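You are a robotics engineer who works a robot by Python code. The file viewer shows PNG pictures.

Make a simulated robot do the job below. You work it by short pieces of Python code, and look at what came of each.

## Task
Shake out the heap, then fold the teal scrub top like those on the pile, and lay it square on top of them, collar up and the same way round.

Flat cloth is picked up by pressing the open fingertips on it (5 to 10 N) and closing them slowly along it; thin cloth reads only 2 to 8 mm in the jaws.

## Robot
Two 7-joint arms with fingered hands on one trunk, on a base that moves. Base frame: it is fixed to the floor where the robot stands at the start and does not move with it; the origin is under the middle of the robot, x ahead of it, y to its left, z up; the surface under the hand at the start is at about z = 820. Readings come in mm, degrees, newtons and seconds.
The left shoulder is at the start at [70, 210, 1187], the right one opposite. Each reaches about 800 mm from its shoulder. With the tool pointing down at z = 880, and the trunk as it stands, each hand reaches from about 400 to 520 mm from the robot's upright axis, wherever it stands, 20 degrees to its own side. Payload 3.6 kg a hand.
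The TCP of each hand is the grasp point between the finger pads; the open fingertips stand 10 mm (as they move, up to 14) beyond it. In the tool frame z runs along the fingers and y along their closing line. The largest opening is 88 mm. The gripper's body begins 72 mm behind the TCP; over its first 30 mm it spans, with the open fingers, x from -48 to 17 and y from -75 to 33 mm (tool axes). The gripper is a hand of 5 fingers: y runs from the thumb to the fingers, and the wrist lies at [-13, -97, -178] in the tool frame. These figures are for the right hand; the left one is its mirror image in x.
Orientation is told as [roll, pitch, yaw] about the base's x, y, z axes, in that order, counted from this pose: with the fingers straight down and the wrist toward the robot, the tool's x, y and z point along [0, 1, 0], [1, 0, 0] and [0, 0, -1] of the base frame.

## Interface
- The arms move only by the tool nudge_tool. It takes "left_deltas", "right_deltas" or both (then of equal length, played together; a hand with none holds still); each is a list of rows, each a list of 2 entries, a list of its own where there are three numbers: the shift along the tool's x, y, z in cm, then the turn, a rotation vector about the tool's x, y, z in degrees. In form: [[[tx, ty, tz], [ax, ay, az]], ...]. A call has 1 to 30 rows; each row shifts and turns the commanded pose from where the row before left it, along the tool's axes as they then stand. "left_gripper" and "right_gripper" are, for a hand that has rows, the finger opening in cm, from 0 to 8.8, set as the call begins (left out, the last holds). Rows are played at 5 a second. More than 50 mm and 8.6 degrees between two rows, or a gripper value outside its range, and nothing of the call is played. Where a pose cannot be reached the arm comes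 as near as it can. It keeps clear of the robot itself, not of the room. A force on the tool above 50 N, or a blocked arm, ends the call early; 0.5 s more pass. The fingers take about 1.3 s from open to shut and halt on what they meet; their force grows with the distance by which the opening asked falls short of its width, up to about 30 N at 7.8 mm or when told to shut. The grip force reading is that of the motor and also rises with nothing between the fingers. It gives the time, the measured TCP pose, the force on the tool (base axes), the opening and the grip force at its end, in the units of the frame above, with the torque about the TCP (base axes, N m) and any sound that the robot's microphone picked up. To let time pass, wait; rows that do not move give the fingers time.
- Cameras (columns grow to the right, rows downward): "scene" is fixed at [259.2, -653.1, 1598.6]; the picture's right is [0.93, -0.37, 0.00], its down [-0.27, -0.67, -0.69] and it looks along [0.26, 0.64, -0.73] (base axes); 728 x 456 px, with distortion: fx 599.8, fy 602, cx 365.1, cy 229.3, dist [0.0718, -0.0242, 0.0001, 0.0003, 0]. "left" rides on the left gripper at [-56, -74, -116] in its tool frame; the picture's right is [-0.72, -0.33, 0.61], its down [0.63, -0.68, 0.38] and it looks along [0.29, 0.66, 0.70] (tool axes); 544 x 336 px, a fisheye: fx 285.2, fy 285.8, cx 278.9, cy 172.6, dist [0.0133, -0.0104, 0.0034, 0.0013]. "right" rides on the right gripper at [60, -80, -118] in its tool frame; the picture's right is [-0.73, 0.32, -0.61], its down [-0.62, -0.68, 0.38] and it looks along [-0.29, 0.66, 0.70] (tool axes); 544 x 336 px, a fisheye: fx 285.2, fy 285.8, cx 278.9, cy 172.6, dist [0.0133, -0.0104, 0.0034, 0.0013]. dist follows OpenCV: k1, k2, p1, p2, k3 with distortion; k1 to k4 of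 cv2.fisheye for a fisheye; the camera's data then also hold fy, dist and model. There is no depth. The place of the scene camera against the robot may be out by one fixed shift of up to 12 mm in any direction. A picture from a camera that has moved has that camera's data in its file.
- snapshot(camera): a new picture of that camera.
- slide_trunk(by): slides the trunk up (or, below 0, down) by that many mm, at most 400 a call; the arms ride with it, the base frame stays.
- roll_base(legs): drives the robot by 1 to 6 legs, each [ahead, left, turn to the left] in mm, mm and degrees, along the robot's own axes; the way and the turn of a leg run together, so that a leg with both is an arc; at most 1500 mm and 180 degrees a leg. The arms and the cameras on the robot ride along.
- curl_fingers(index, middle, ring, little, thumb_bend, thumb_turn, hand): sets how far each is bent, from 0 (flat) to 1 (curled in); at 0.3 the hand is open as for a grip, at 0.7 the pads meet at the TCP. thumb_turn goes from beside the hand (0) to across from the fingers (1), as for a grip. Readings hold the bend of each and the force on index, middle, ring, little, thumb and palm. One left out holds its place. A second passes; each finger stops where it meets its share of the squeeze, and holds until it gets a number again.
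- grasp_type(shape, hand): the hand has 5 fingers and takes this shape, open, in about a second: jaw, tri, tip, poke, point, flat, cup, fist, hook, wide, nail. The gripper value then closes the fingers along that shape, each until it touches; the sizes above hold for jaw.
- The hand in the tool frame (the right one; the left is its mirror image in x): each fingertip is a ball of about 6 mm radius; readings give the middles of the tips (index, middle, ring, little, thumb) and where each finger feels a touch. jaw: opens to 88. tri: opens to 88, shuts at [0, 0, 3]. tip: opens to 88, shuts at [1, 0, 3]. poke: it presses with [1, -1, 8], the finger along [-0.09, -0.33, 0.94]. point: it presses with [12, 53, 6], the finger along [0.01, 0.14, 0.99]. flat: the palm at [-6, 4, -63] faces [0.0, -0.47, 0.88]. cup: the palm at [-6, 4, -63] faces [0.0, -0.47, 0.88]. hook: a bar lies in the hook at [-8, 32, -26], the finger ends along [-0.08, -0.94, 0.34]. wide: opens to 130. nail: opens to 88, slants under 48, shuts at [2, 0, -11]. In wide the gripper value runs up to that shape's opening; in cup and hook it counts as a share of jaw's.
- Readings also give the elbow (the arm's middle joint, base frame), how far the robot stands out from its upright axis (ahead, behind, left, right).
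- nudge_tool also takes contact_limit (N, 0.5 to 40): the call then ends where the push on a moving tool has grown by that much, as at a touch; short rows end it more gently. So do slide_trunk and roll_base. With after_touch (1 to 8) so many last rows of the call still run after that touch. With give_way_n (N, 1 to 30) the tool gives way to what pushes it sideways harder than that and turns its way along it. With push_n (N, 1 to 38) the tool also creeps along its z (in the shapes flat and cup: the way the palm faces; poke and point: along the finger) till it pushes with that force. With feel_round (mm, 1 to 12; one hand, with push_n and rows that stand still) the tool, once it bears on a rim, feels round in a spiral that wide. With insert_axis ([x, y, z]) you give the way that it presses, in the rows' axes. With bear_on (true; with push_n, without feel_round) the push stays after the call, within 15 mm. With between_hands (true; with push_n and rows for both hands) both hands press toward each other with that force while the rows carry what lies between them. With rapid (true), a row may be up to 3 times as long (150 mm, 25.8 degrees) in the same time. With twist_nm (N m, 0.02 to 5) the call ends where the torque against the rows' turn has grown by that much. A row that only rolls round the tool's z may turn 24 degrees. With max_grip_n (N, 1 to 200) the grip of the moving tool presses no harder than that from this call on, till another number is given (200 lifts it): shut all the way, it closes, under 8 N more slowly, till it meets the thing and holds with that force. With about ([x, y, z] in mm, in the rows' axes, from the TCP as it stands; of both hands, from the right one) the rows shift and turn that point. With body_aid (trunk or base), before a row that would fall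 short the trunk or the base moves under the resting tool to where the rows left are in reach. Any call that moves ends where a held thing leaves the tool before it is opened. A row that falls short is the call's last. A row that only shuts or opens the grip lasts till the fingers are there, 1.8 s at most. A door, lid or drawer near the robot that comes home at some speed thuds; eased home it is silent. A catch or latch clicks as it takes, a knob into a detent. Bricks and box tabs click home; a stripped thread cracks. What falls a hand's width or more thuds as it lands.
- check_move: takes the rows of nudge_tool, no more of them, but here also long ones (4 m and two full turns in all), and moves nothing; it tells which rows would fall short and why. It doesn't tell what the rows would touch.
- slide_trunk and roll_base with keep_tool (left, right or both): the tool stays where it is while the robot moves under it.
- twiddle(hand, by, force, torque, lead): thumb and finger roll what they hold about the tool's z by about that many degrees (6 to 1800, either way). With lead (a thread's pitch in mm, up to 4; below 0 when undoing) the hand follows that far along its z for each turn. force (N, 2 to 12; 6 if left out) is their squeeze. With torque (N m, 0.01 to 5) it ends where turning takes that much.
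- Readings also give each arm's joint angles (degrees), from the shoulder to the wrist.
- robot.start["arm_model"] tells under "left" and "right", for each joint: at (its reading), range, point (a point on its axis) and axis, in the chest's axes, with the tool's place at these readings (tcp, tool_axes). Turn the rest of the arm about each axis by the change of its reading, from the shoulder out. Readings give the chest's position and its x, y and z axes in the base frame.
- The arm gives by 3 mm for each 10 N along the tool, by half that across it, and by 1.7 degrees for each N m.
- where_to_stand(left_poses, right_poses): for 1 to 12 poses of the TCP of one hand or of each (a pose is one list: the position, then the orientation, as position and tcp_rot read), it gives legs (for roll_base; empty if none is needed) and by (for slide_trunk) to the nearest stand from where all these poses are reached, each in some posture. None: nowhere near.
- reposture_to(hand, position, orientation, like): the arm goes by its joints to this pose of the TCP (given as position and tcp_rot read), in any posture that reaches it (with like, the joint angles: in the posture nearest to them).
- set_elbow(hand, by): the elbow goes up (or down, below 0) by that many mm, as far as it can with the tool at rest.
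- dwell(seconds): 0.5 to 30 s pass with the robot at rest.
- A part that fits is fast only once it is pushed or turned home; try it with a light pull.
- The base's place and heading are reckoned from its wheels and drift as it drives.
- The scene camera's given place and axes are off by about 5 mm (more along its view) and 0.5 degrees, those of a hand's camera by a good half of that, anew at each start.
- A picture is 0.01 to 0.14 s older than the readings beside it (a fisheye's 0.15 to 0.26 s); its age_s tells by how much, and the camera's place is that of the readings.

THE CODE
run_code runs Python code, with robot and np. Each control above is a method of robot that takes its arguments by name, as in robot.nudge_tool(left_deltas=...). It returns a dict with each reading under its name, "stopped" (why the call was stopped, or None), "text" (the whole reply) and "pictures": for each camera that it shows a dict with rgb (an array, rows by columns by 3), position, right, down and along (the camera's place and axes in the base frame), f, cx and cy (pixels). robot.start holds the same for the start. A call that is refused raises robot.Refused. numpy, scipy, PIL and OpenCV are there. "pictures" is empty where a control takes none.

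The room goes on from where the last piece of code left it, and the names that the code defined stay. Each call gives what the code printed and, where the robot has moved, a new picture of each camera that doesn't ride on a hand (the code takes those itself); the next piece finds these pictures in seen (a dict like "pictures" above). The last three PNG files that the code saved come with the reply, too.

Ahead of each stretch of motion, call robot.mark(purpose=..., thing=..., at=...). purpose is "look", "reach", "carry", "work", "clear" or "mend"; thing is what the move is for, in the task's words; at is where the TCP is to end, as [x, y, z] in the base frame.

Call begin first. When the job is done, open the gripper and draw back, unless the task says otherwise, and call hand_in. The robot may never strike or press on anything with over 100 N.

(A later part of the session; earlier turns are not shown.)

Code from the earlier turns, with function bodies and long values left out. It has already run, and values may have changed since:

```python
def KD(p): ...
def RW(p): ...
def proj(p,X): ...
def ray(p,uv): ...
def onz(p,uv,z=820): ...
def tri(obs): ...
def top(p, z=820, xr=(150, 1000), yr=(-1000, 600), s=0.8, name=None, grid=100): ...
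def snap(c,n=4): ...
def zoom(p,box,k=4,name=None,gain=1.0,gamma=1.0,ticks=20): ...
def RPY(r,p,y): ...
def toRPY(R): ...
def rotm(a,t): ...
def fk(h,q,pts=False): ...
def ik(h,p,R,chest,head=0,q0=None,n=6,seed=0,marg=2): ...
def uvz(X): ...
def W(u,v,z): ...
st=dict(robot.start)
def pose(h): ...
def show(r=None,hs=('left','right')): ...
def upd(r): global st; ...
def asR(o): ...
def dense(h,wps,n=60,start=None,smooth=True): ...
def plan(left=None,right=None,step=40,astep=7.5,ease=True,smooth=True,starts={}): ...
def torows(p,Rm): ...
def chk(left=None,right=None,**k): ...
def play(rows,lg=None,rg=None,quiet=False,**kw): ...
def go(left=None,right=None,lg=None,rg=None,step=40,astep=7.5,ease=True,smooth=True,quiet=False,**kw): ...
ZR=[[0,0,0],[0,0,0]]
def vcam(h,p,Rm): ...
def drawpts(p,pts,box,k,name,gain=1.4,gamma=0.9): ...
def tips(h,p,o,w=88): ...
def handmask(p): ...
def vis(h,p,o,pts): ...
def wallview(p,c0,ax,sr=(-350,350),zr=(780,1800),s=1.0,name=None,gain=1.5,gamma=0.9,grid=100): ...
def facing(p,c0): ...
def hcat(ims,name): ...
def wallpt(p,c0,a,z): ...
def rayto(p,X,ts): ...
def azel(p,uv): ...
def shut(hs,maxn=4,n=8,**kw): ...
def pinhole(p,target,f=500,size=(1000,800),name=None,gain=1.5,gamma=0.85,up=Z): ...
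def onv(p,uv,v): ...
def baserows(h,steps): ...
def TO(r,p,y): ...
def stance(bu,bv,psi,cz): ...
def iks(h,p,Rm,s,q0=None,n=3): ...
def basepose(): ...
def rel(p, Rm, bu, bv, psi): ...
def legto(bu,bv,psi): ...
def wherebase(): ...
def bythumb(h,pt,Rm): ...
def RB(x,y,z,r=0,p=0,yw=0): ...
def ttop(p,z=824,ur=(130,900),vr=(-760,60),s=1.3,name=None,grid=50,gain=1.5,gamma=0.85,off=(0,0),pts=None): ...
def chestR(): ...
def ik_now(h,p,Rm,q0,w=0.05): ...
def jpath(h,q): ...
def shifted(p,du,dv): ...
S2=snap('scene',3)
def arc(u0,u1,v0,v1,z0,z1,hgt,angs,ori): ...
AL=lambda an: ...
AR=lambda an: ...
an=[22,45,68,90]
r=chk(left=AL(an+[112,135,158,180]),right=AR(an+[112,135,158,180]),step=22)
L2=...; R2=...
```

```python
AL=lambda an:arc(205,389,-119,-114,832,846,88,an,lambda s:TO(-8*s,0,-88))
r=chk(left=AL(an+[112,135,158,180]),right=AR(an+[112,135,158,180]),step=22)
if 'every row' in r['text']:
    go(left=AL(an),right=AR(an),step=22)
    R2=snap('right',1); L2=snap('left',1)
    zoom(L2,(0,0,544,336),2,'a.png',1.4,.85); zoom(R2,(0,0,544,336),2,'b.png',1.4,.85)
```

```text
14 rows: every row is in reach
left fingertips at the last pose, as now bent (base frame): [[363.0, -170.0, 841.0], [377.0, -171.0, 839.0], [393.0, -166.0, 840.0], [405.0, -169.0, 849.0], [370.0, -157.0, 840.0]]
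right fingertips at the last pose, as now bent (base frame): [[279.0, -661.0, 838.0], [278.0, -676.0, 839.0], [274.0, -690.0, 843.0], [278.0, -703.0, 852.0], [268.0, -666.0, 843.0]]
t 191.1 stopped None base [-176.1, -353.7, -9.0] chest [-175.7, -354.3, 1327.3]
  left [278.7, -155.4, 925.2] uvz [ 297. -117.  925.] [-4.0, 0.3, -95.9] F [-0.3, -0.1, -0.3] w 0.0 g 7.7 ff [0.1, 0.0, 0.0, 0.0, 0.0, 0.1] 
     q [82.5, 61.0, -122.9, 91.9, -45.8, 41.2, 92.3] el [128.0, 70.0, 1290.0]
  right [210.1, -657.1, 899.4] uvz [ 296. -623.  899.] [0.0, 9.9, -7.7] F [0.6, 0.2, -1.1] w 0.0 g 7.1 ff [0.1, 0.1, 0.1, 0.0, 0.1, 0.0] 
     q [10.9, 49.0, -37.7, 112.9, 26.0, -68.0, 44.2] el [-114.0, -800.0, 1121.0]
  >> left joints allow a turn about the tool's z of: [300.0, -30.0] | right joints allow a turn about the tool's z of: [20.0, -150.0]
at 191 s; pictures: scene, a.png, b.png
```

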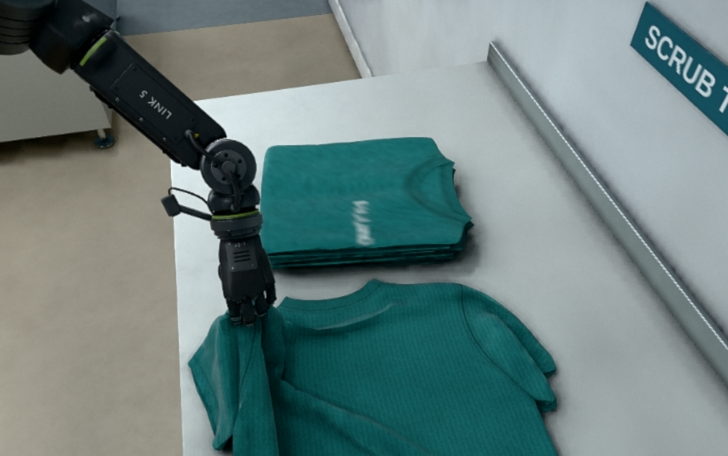

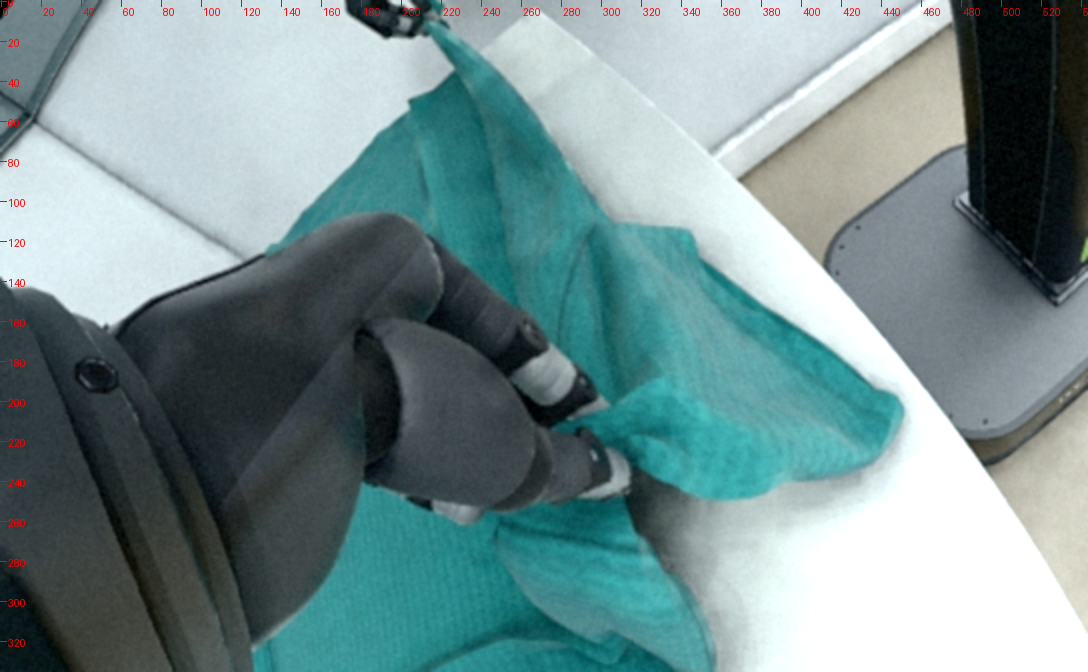

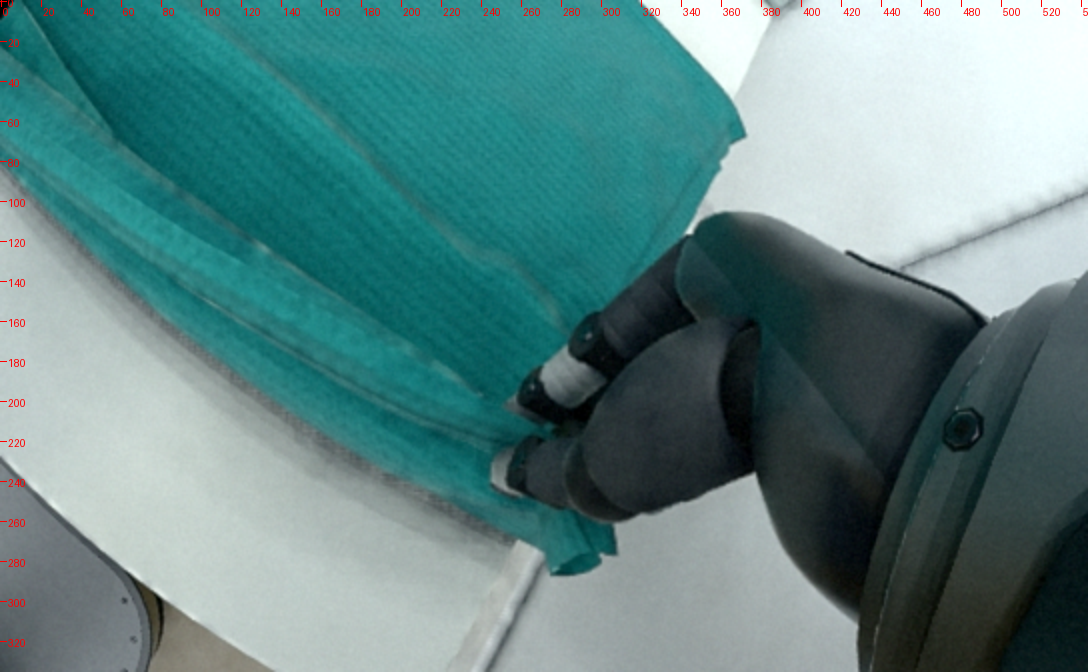

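```python
an2=[112,135,158,180]
go(left=AL(an2),right=AR(an2),step=22)
R2=snap('right',2); L2=snap('left',2); S2=snap('scene',2)
zoom(L2,(0,0,544,336),2,'a.png',1.4,.85); zoom(R2,(0,0,544,336),2,'b.png',1.4,.85)
ttop(shifted(S2,0,-12),z=828,ur=(150,780),vr=(-420,60),s=1.6,name='c.png')
```

```text
t 194.3 stopped None base [-176.1, -353.7, -9.0] chest [-174.8, -354.4, 1327.3]
  left [368.9, -164.9, 846.1] uvz [ 388. -114.  846.] [-8.1, -0.1, -95.9] F [-0.6, -0.6, 0.3] w 0.0 g 7.5 ff [0.1, 0.0, 0.1, 0.0, 0.1, 0.1] 
     q [64.0, 33.7, -111.2, 38.6, -31.0, 62.1, 74.3] el [182.0, -48.0, 1199.0]
  right [278.5, -667.3, 842.3] uvz [ 365. -624.  842.] [0.0, 20.0, -7.7] F [1.1, -0.1, -0.2] w 0.0 g 7.6 ff [0.1, 0.0, 0.0, 0.0, 0.1, 0.0] 
     q [26.1, 34.7, -42.2, 81.9, 34.5, -67.8, 28.9] el [-33.0, -750.0, 1100.0]
  >> left joints allow a turn about the tool's z of: [10.0, -50.0] | right joints allow a turn about the tool's z of: [30.0, -80.0]
at 194 s; pictures: scene, a.png, b.png, c.png
```

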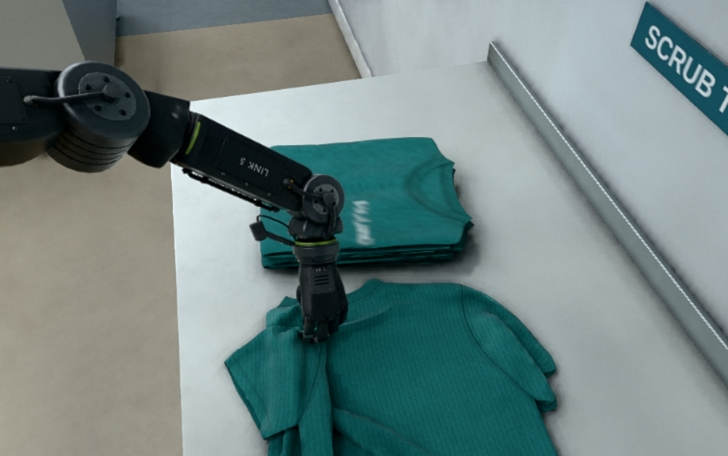

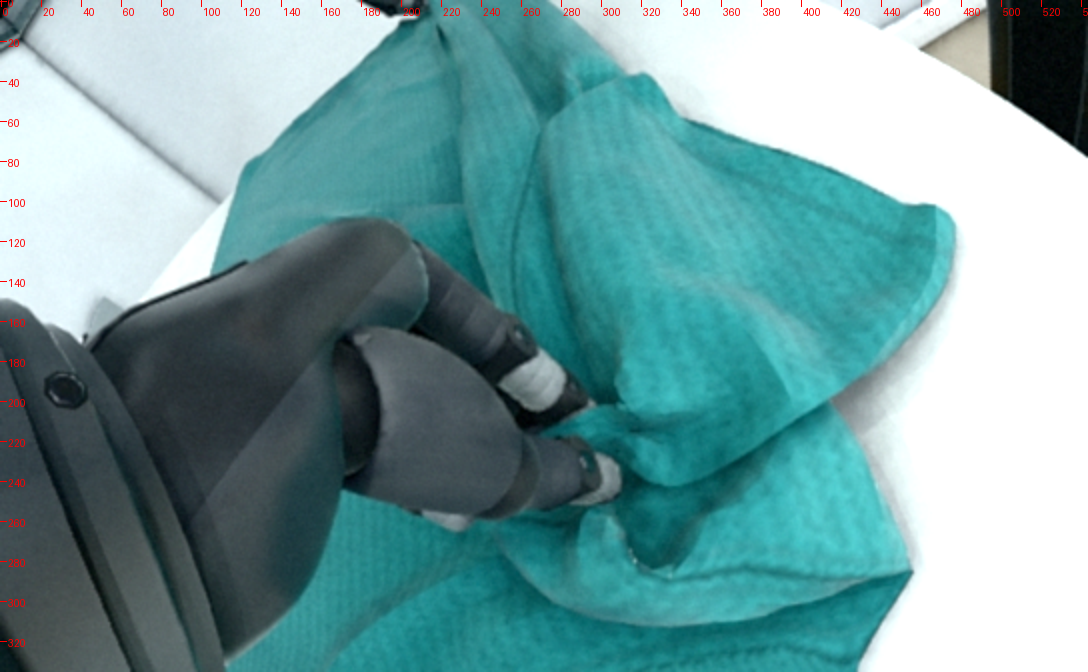

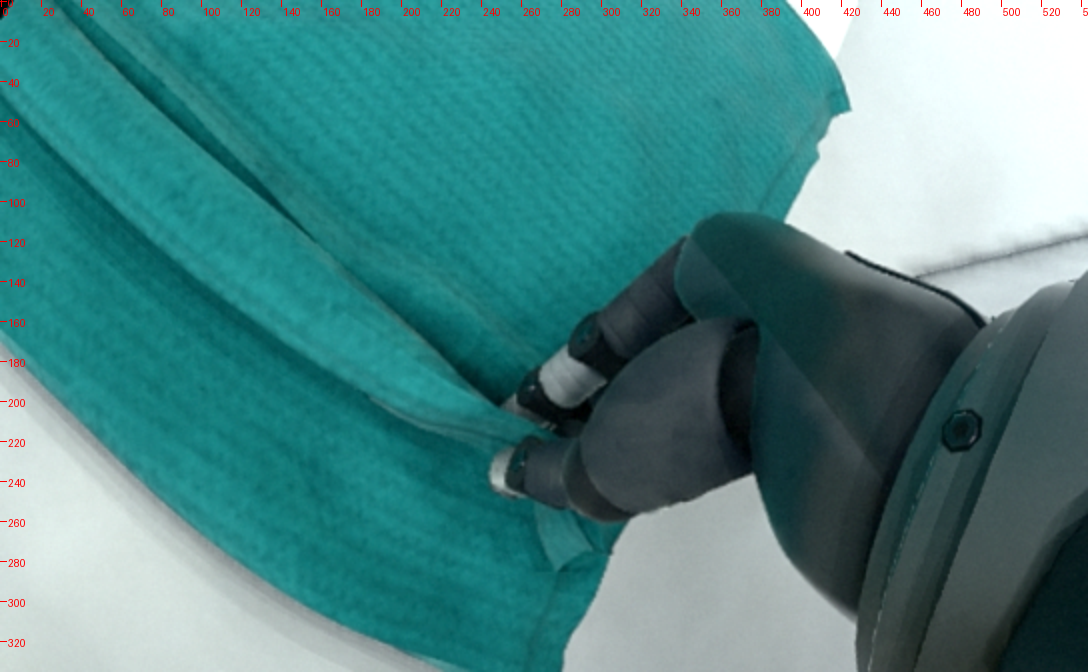

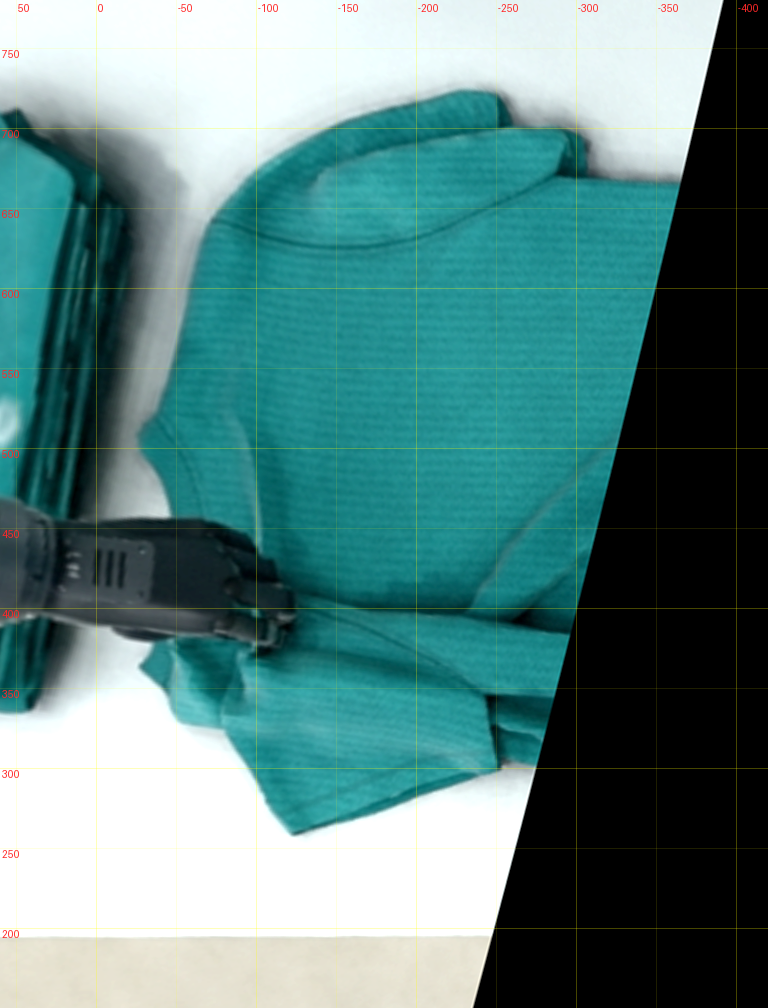

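```python
play({'left':[ZR,ZR,[[0,0,-0.8],[0,0,0]],[[0,0,-1.6],[0,0,0]],[[0,0,-1.6],[0,0,0]]]},lg=4.6)
L2=snap('left',1); zoom(L2,(0,0,544,336),2,'a.png',1.4,.85)
```

```text
t 196.7 stopped None base [-176.1, -353.7, -9.0] chest [-174.8, -354.4, 1327.3]
  left [374.7, -165.3, 885.7] uvz [ 393. -114.  886.] [-8.0, -0.1, -95.9] F [-0.1, -0.1, -0.4] w 45.6 g 0.0 ff [0.0, 0.0, 0.0, 0.0, 0.0, 0.1] 
     q [70.1, 38.8, -112.6, 48.9, -33.4, 60.7, 79.9] el [184.0, -25.0, 1230.0]
  >> left joints allow a turn about the tool's z of: [20.0, -50.0]
at 197 s; pictures: scene, a.png
```

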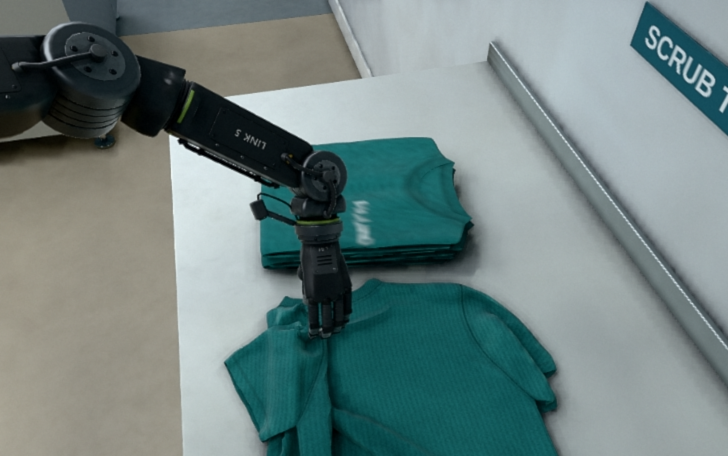

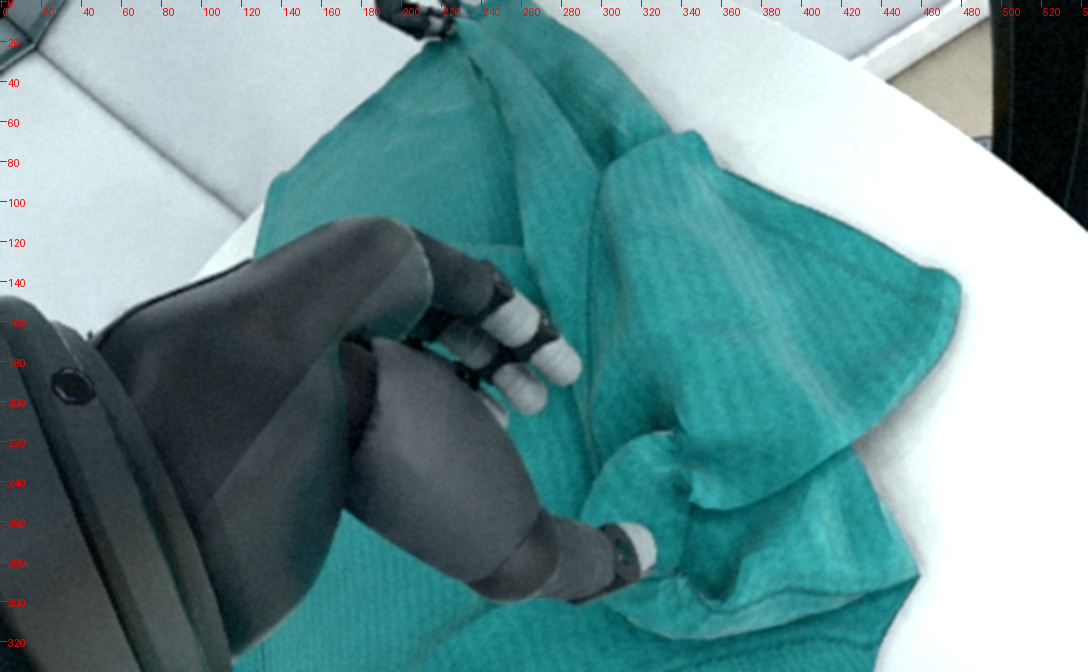

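```python
print(uvz(onz(L2,[(478,142),(410,110),(357,88),(346,66),(426,222),(457,286)],825)).round().tolist())
wl=[(W(330,-125,895),TO(-3,0,-40)),(W(280,-138,865),TO(0,0,5)),(W(277,-139,842),TO(0,0,10))]
r=chk(left=wl)
if 'every row' in r['text']:
    robot.mark(purpose="reach",thing="end of the near sleeve",at=W(277,-139,831).round().tolist())
    go(left=wl,lg=4.0)
    L2=snap('left',1); S2=snap('scene',2)
    hcat([zoom(L2,(220,130,460,336),2.6,None,1.6,.8),zoom(S2,(170,290,310,430),4,None,2,.7)],'a.png')
```

```text
[[256.0, -123.0, 825.0], [278.0, -182.0, 825.0], [298.0, -239.0, 825.0], [289.0, -276.0, 825.0], [323.0, -97.0, 825.0], [328.0, -51.0, 825.0]]
15 rows: every row is in reach
left fingertips at the last pose, as now bent (base frame): [[285.0, -179.0, 839.0], [285.0, -165.0, 839.0], [284.0, -151.0, 842.0], [286.0, -138.0, 852.0], [226.0, -176.0, 840.0]]
t 203.7 stopped None base [-176.1, -353.7, -9.0] chest [-175.5, -354.3, 1327.8]
  left [256.3, -175.2, 842.3] uvz [ 277. -139.  842.] [0.2, 0.0, 2.3] F [-0.8, 4.0, -1.9] w 39.8 g 0.1 ff [0.0, 0.1, 0.0, 0.1, 0.0, 0.0] 
     q [58.3, 54.9, -116.6, 111.3, 1.5, -60.3, 113.0] el [120.0, 51.0, 1213.0]
  >> left joints allow a turn about the tool's z of: [340.0, -30.0]
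at 204 s; pictures: scene, a.png
```

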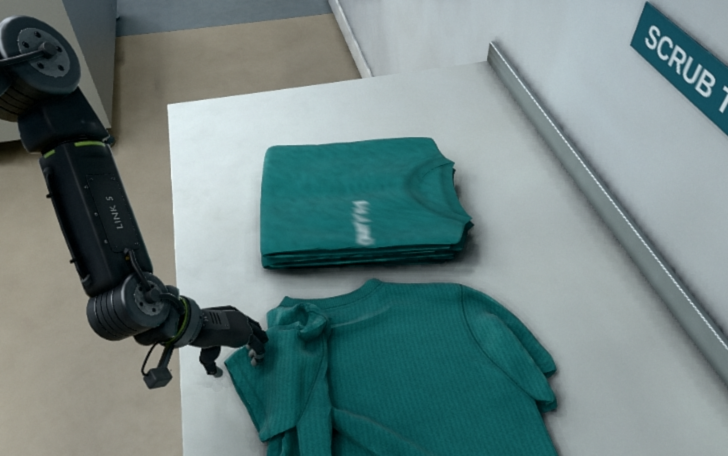

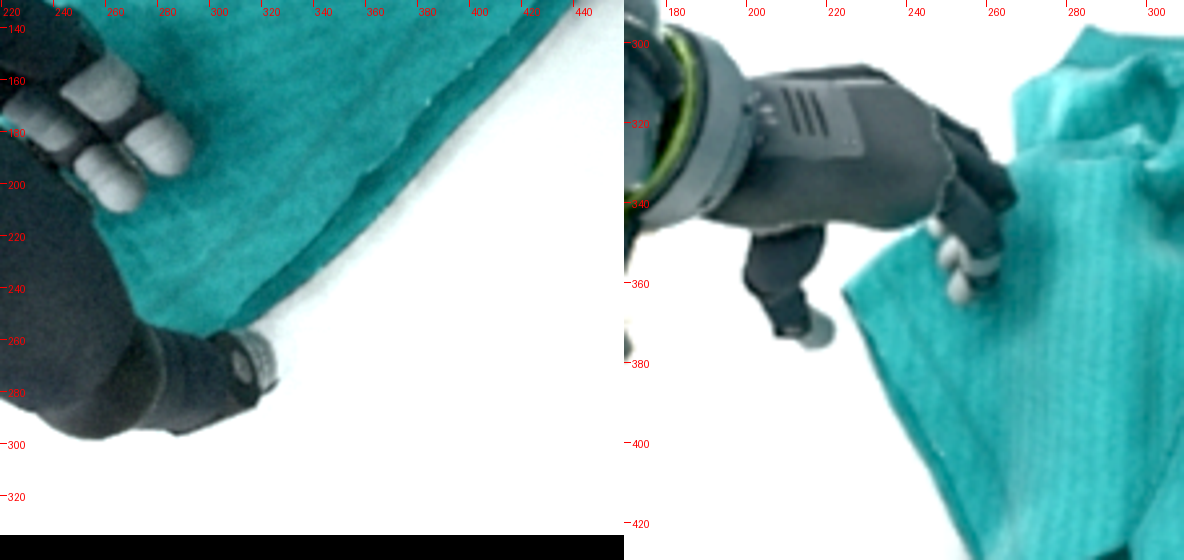

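```python
def pinch(hs,n=11,down=5,F=6,grip=7.5):
    r=play({h:[[[0,0,0.4],[0,0,0]]]*down for h in hs},contact_limit=4,quiet=True)
    play({h:[ZR]*3 for h in hs},push_n=F,quiet=True); print('pressed',[(st[h+'_position'][2],st[h+'_ft_force']) for h in hs])
    play({h:[ZR]*n for h in hs},lg=0 if 'left' in hs else None,rg=0 if 'right' in hs else None,push_n=F,max_grip_n=grip)
pinch(['left'])
L2=snap('left',1); zoom(L2,(220,130,460,336),2.6,'a.png',1.6,.8)
wl=[(W(278,-139,870),TO(0,0,10)),(W(292,-141,950),TO(0,0,8)),(W(325,-142,1012),TO(0,0,5)),(W(400,-140,990),TO(0,2,0)),(W(462,-138,920),TO(0,4,-5)),(W(490,-137,850),TO(0,5,-8))]
wr=[(W(364,-624,847),TO(0,20,0)),(W(358,-624,865),TO(0,18,0)),(W(345,-624,884),TO(0,16,0)),(W(353,-624,874),TO(0,18,0)),(W(362,-624,856),TO(0,20,0)),(W(365,-624,843),TO(0,20,0))]
r=chk(left=wl,right=wr,step=28)
```

```text
pressed [(830.7, [-0.3, 0.2, 6.4])]
t 212.6 stopped None base [-176.1, -353.7, -9.0] chest [-176.6, -354.7, 1327.9]
  left [256.5, -175.0, 831.1] uvz [ 278. -139.  831.] [0.2, -0.1, 2.3] F [-0.5, -0.1, 6.3] w 0.0 g 7.5 ff [0.1, 0.1, 0.0, 0.0, 0.1, 0.1] 
     q [56.4, 53.9, -115.7, 108.8, 0.4, -59.2, 113.6] el [119.0, 47.0, 1206.0]
  >> left joints allow a turn about the tool's z of: [340.0, -30.0]
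17 rows: every row is in reach
left fingertips at the last pose, as now bent (base frame): [[468.0, -206.0, 843.0], [472.0, -192.0, 844.0], [471.0, -178.0, 847.0], [477.0, -166.0, 857.0], [458.0, -198.0, 844.0]]
right fingertips at the last pose, as now bent (base frame): [[280.0, -661.0, 839.0], [278.0, -676.0, 840.0], [275.0, -689.0, 843.0], [278.0, -703.0, 852.0], [268.0, -665.0, 844.0]]
at 213 s; pictures: scene, a.png
```

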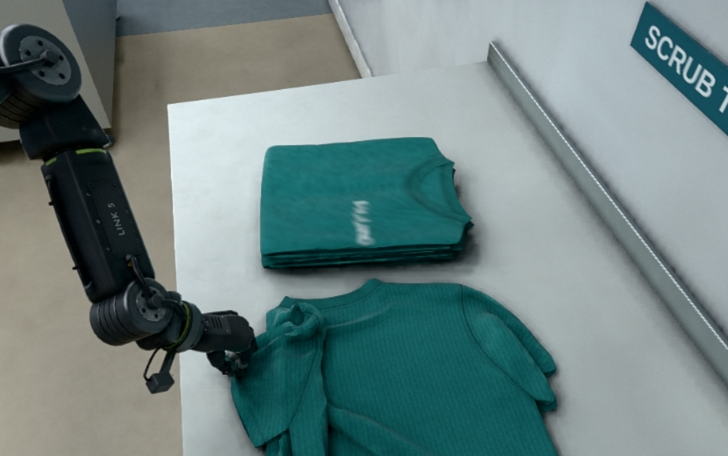

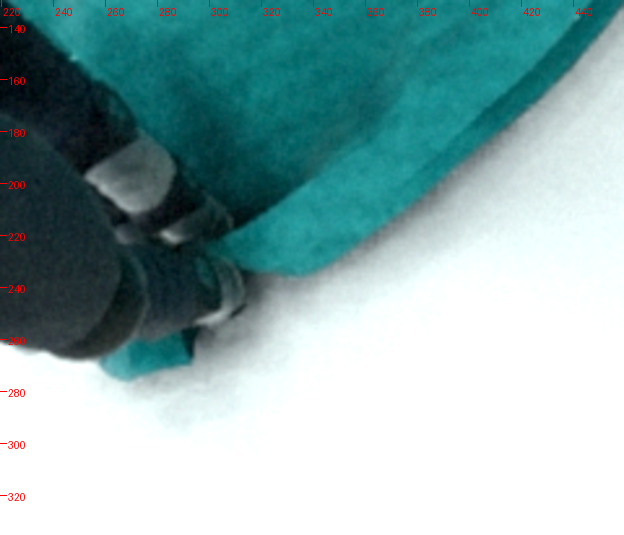

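```python
robot.mark(purpose="work",thing="fold the near sleeve in",at=W(478,-137,850).round().tolist())
wl=[(W(278,-139,870),TO(0,0,10)),(W(292,-141,945),TO(0,0,8)),(W(322,-142,1000),TO(0,0,5)),(W(392,-140,978),TO(0,2,0)),(W(445,-138,920),TO(0,4,-5)),(W(468,-137,872),TO(0,5,-8))]
go(left=wl,right=wr,step=28)
R2=snap('right',2); L2=snap('left',2); S2=snap('scene',2)
zoom(L2,(0,0,544,336),2,'a.png',1.4,.85); ttop(R2,z=828,ur=(200,600),vr=(-720,-300),s=2,name='b.png')
ttop(shifted(S2,0,-12),z=828,ur=(150,780),vr=(-420,60),s=1.6,name='c.png')
```

```text
t 217.0 stopped None base [-176.1, -353.7, -9.0] chest [-174.7, -354.6, 1327.6]
  left [445.6, -197.8, 869.6] uvz [ 468. -136.  870.] [0.0, 5.2, -15.6] F [0.2, -1.2, 0.5] w 0.0 g 7.4 ff [0.1, 0.0, 0.1, 0.0, 0.0, 0.0] 
     q [72.4, 39.1, -115.0, 70.9, 53.0, -27.3, 56.8] el [187.0, -24.0, 1239.0]
  right [278.7, -666.9, 842.7] uvz [ 366. -624.  843.] [-0.2, 19.7, -7.9] F [1.4, 0.3, -0.2] w 0.0 g 7.0 ff [0.1, 0.1, 0.0, 0.0, 0.0, 0.1] 
     q [25.9, 34.5, -42.0, 82.2, 33.9, -68.0, 29.1] el [-34.0, -750.0, 1100.0]
  >> left joints allow a turn about the tool's z of: [10.0, -100.0] | right joints allow a turn about the tool's z of: [30.0, -80.0]
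at 217 s; pictures: scene, a.png, b.png, c.png
```

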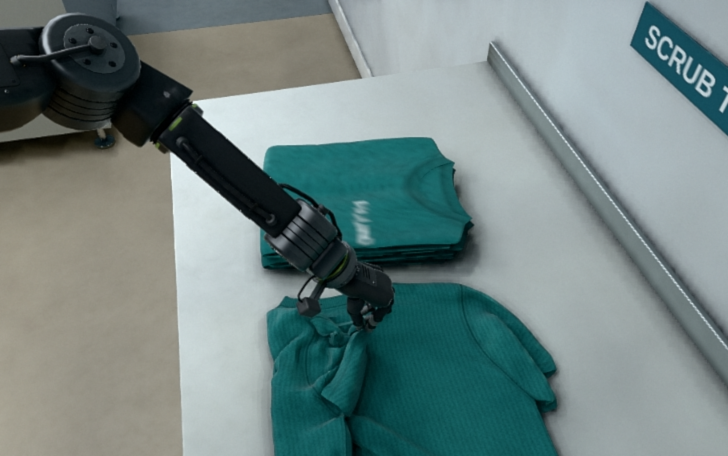

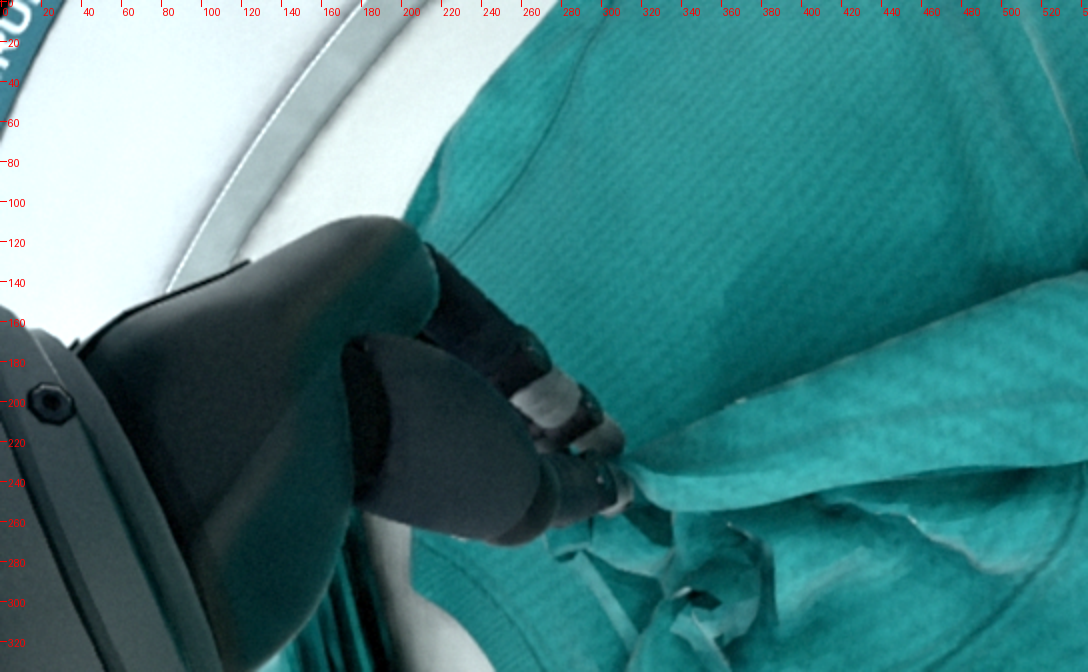

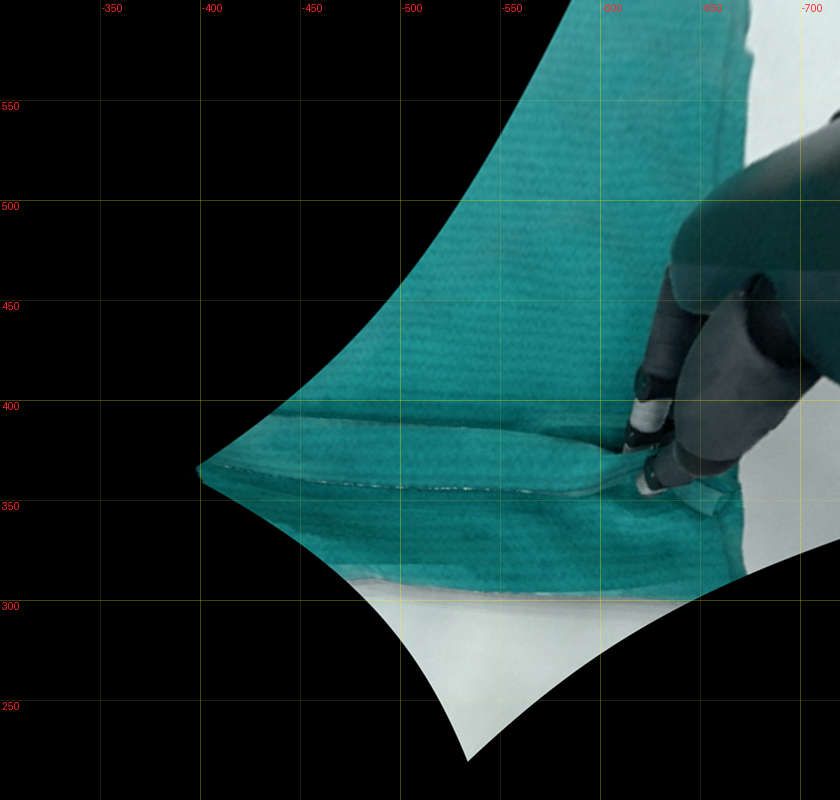

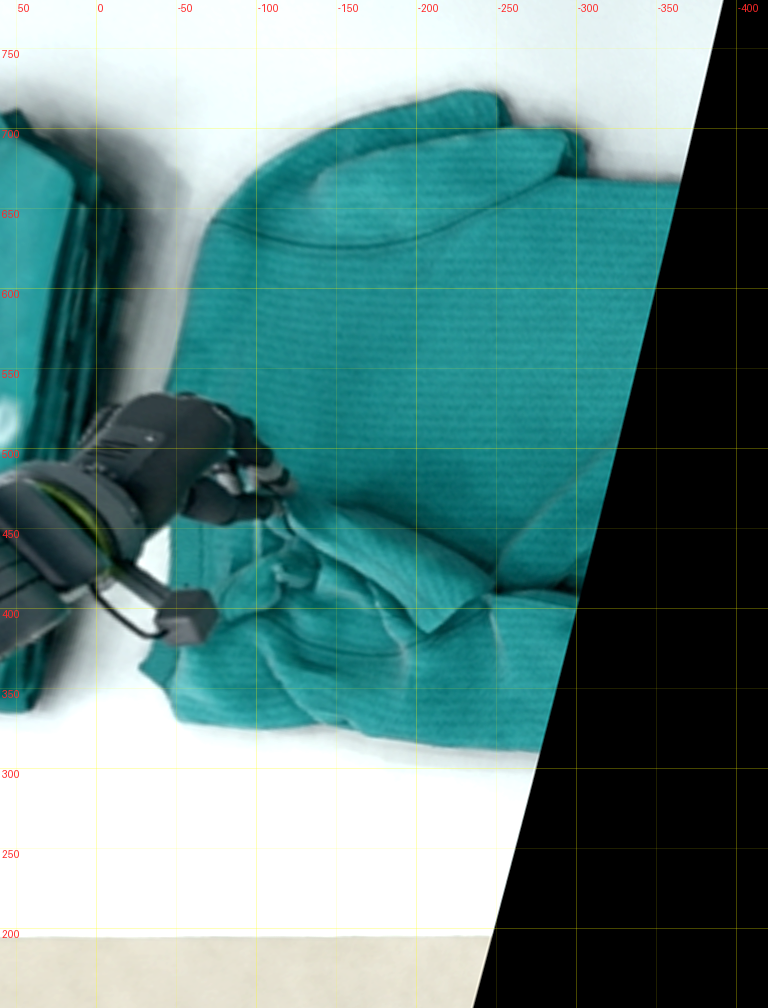

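```python
wl=[(W(450,-138,955),TO(0,4,-5)),(W(385,-140,1022),TO(0,0,0)),(W(320,-141,1036),TO(0,0,3)),(W(293,-141,1018),TO(0,0,5))]
wr=[(W(360,-624,862),TO(0,19,0)),(W(345,-624,884),TO(0,16,0)),(W(330,-624,892),TO(0,14,0)),(W(320,-624,892),TO(0,13,0))]
r=chk(left=wl,right=wr,step=28)
if 'every row' in r['text']:
    go(left=wl,right=wr,step=28)
    L2=snap('left',2); S2=snap('scene',2)
    zoom(L2,(0,0,544,336),2,'a.png',1.4,.85); zoom(S2,(170,180,450,456),3.5,'b.png',1.8,.75)
    print(proj(shifted(S2,0,-12),[W(300,-60,825),W(300,-250,825)]).round())
```

```text
12 rows: every row is in reach
left fingertips at the last pose, as now bent (base frame): [[274.0, -184.0, 1014.0], [274.0, -170.0, 1015.0], [270.0, -156.0, 1018.0], [273.0, -143.0, 1028.0], [263.0, -179.0, 1014.0]]
right fingertips at the last pose, as now bent (base frame): [[235.0, -656.0, 888.0], [234.0, -671.0, 888.0], [229.0, -684.0, 892.0], [232.0, -698.0, 902.0], [223.0, -660.0, 891.0]]
t 220.0 stopped None base [-176.1, -353.7, -9.0] chest [-175.7, -354.2, 1327.4]
  left [270.2, -178.6, 1017.6] uvz [ 292. -141. 1018.] [0.0, 0.2, -2.7] F [0.4, -0.2, 0.4] w 0.0 g 7.5 ff [0.0, 0.0, 0.0, 0.0, 0.1, 0.0] 
     q [82.2, 70.6, -112.3, 135.4, 26.8, -66.8, 90.0] el [90.0, 100.0, 1299.0]
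  right [233.5, -661.1, 892.1] uvz [ 320. -624.  892.] [0.0, 13.5, -7.7] F [0.8, 0.1, -0.6] w 0.0 g 7.5 ff [0.0, 0.0, 0.0, 0.0, 0.0, 0.0] 
     q [16.2, 44.7, -38.0, 105.1, 30.2, -70.5, 38.7] el [-88.0, -787.0, 1112.0]
  >> left joints allow a turn about the tool's z of: [50.0, -80.0] | right joints allow a turn about the tool's z of: [20.0, -110.0]
[[248. 322.]
 [264. 438.]]
at 220 s; pictures: scene, a.png, b.png
```

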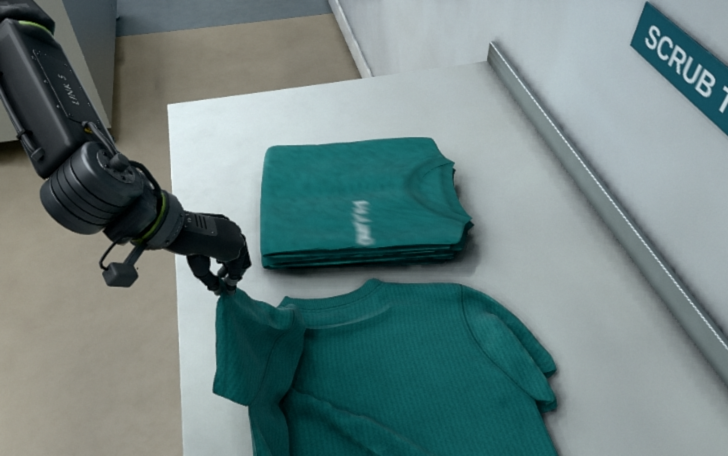

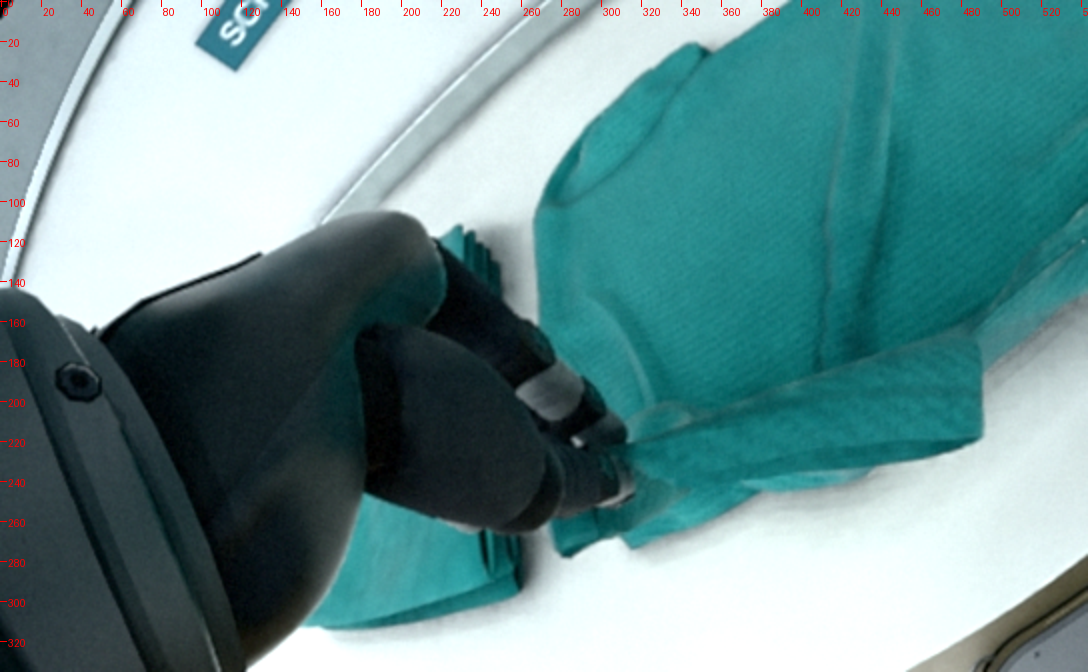

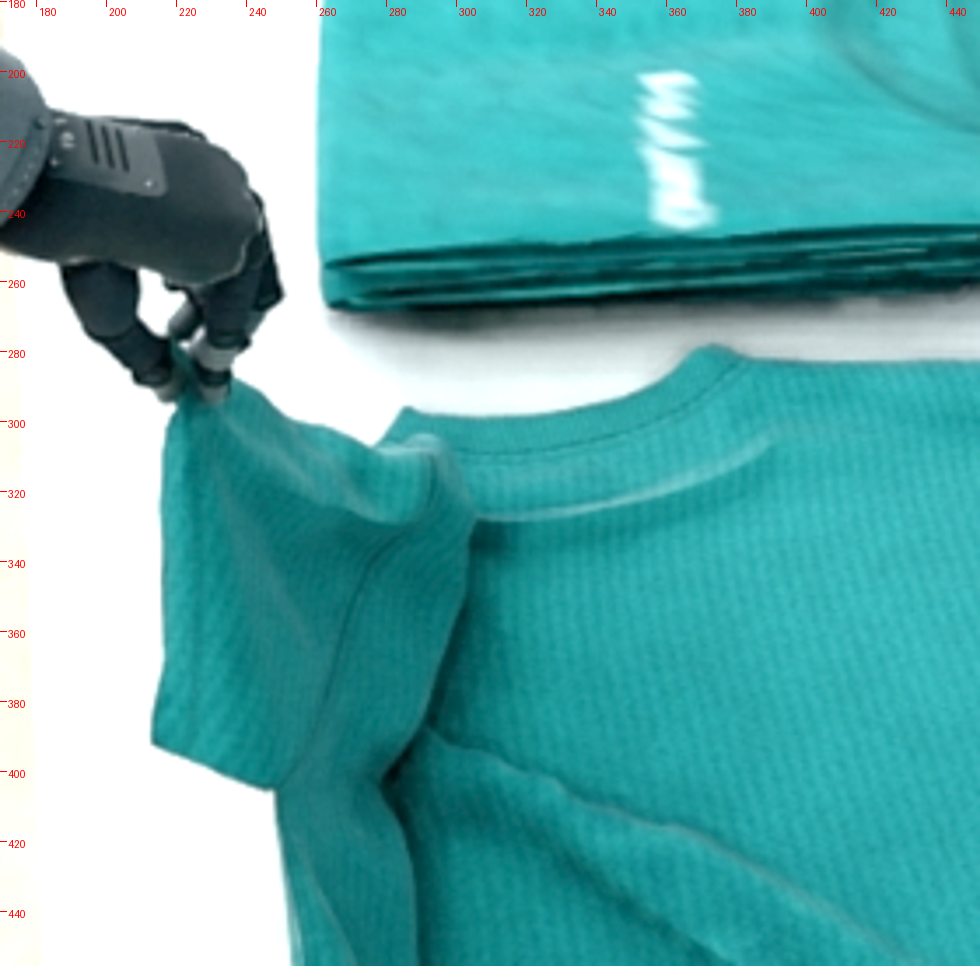

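```python
print(uvz(onz(L2,[(315,273),(350,258),(375,243),(435,236)],828)).round().tolist())
wl=[(W(245,-141,1020),TO(0,-14,3)),(W(178,-141,975),TO(0,-28,0))]
wr=[(W(302,-624,893),TO(0,10,0)),(W(282,-624,886),TO(0,6,0))]
r=chk(left=wl,right=wr,step=28)
if 'every row' in r['text']:
    go(left=wl,right=wr,step=28)
    L2=snap('left',2); S2=snap('scene',2)
    zoom(L2,(0,0,544,336),2,'a.png',1.4,.85); zoom(S2,(100,180,450,456),3,'b.png',1.8,.75)
```

```text
[[332.0, -53.0, 828.0], [327.0, -102.0, 828.0], [327.0, -136.0, 828.0], [298.0, -199.0, 828.0]]
6 rows: left hand would fall short: row 3, 4, 5, 6 (row 3: joint 4 at its end (1 is at the shoulder); short by 28.0 mm and 7.0 degrees; another posture of the arm reaches the last pose; with body_aid the robot looks for a place from which the rows are in reach)
left fingertips at the last pose, as now bent (base frame): [[162.0, -170.0, 973.0], [163.0, -156.0, 973.0], [160.0, -141.0, 974.0], [159.0, -128.0, 983.0], [154.0, -164.0, 967.0]]
right fingertips at the last pose, as now bent (base frame): [[199.0, -652.0, 882.0], [197.0, -666.0, 882.0], [192.0, -679.0, 886.0], [193.0, -693.0, 896.0], [187.0, -655.0, 884.0]]
at 220 s; pictures: scene
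```

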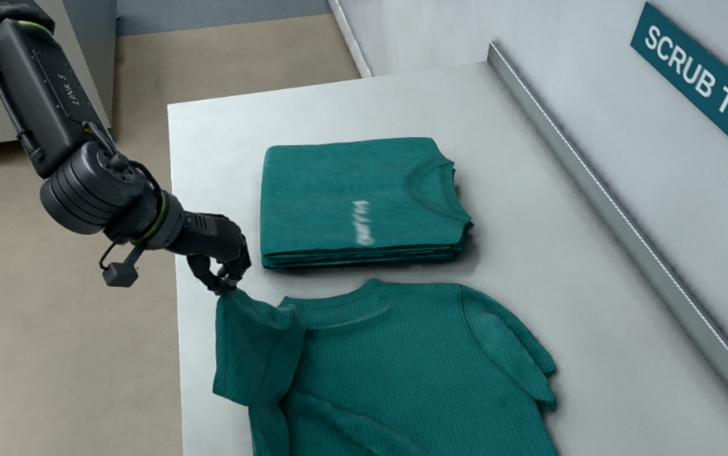

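```python
wl=[(W(240,-141,1008),TO(0,-12,-22)),(W(165,-141,958),TO(0,-22,-42))]
r=chk(left=wl,right=wr,step=28)
if 'every row' in r['text']:
    go(left=wl,right=wr,step=28)
    L2=snap('left',2); S2=snap('scene',2)
    zoom(L2,(0,0,544,336),2,'a.png',1.4,.85); zoom(S2,(100,180,450,456),3,'b.png',1.8,.75)
```

```text
9 rows: every row is in reach
left fingertips at the last pose, as now bent (base frame): [[145.0, -169.0, 955.0], [155.0, -159.0, 956.0], [162.0, -146.0, 957.0], [171.0, -136.0, 967.0], [142.0, -158.0, 951.0]]
right fingertips at the last pose, as now bent (base frame): [[199.0, -652.0, 882.0], [197.0, -666.0, 882.0], [192.0, -679.0, 886.0], [193.0, -692.0, 896.0], [187.0, -655.0, 884.0]]
t 222.6 stopped None base [-176.1, -353.7, -9.0] chest [-177.0, -353.9, 1327.4]
  left [145.0, -162.4, 957.9] uvz [ 165. -142.  958.] [0.0, -22.2, -49.6] F [1.1, -2.8, 0.4] w 0.0 g 7.8 ff [0.1, 0.1, 0.0, 0.0, 0.1, 0.1] 
     q [64.2, 91.4, -129.7, 131.4, -83.0, -22.1, 131.8] el [-24.0, 145.0, 1304.0]
  right [196.0, -656.1, 886.3] uvz [ 282. -624.  886.] [0.3, 5.7, -7.7] F [0.0, 0.2, -0.3] w 0.0 g 7.3 ff [0.1, 0.0, 0.1, 0.1, 0.1, 0.0] 
     q [4.2, 49.6, -35.8, 114.7, 19.3, -62.2, 46.8] el [-138.0, -799.0, 1118.0]
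  >> left joints allow a turn about the tool's z of: [10.0, -60.0] | right joints allow a turn about the tool's z of: [20.0, -210.0]
at 223 s; pictures: scene, a.png, b.png
```

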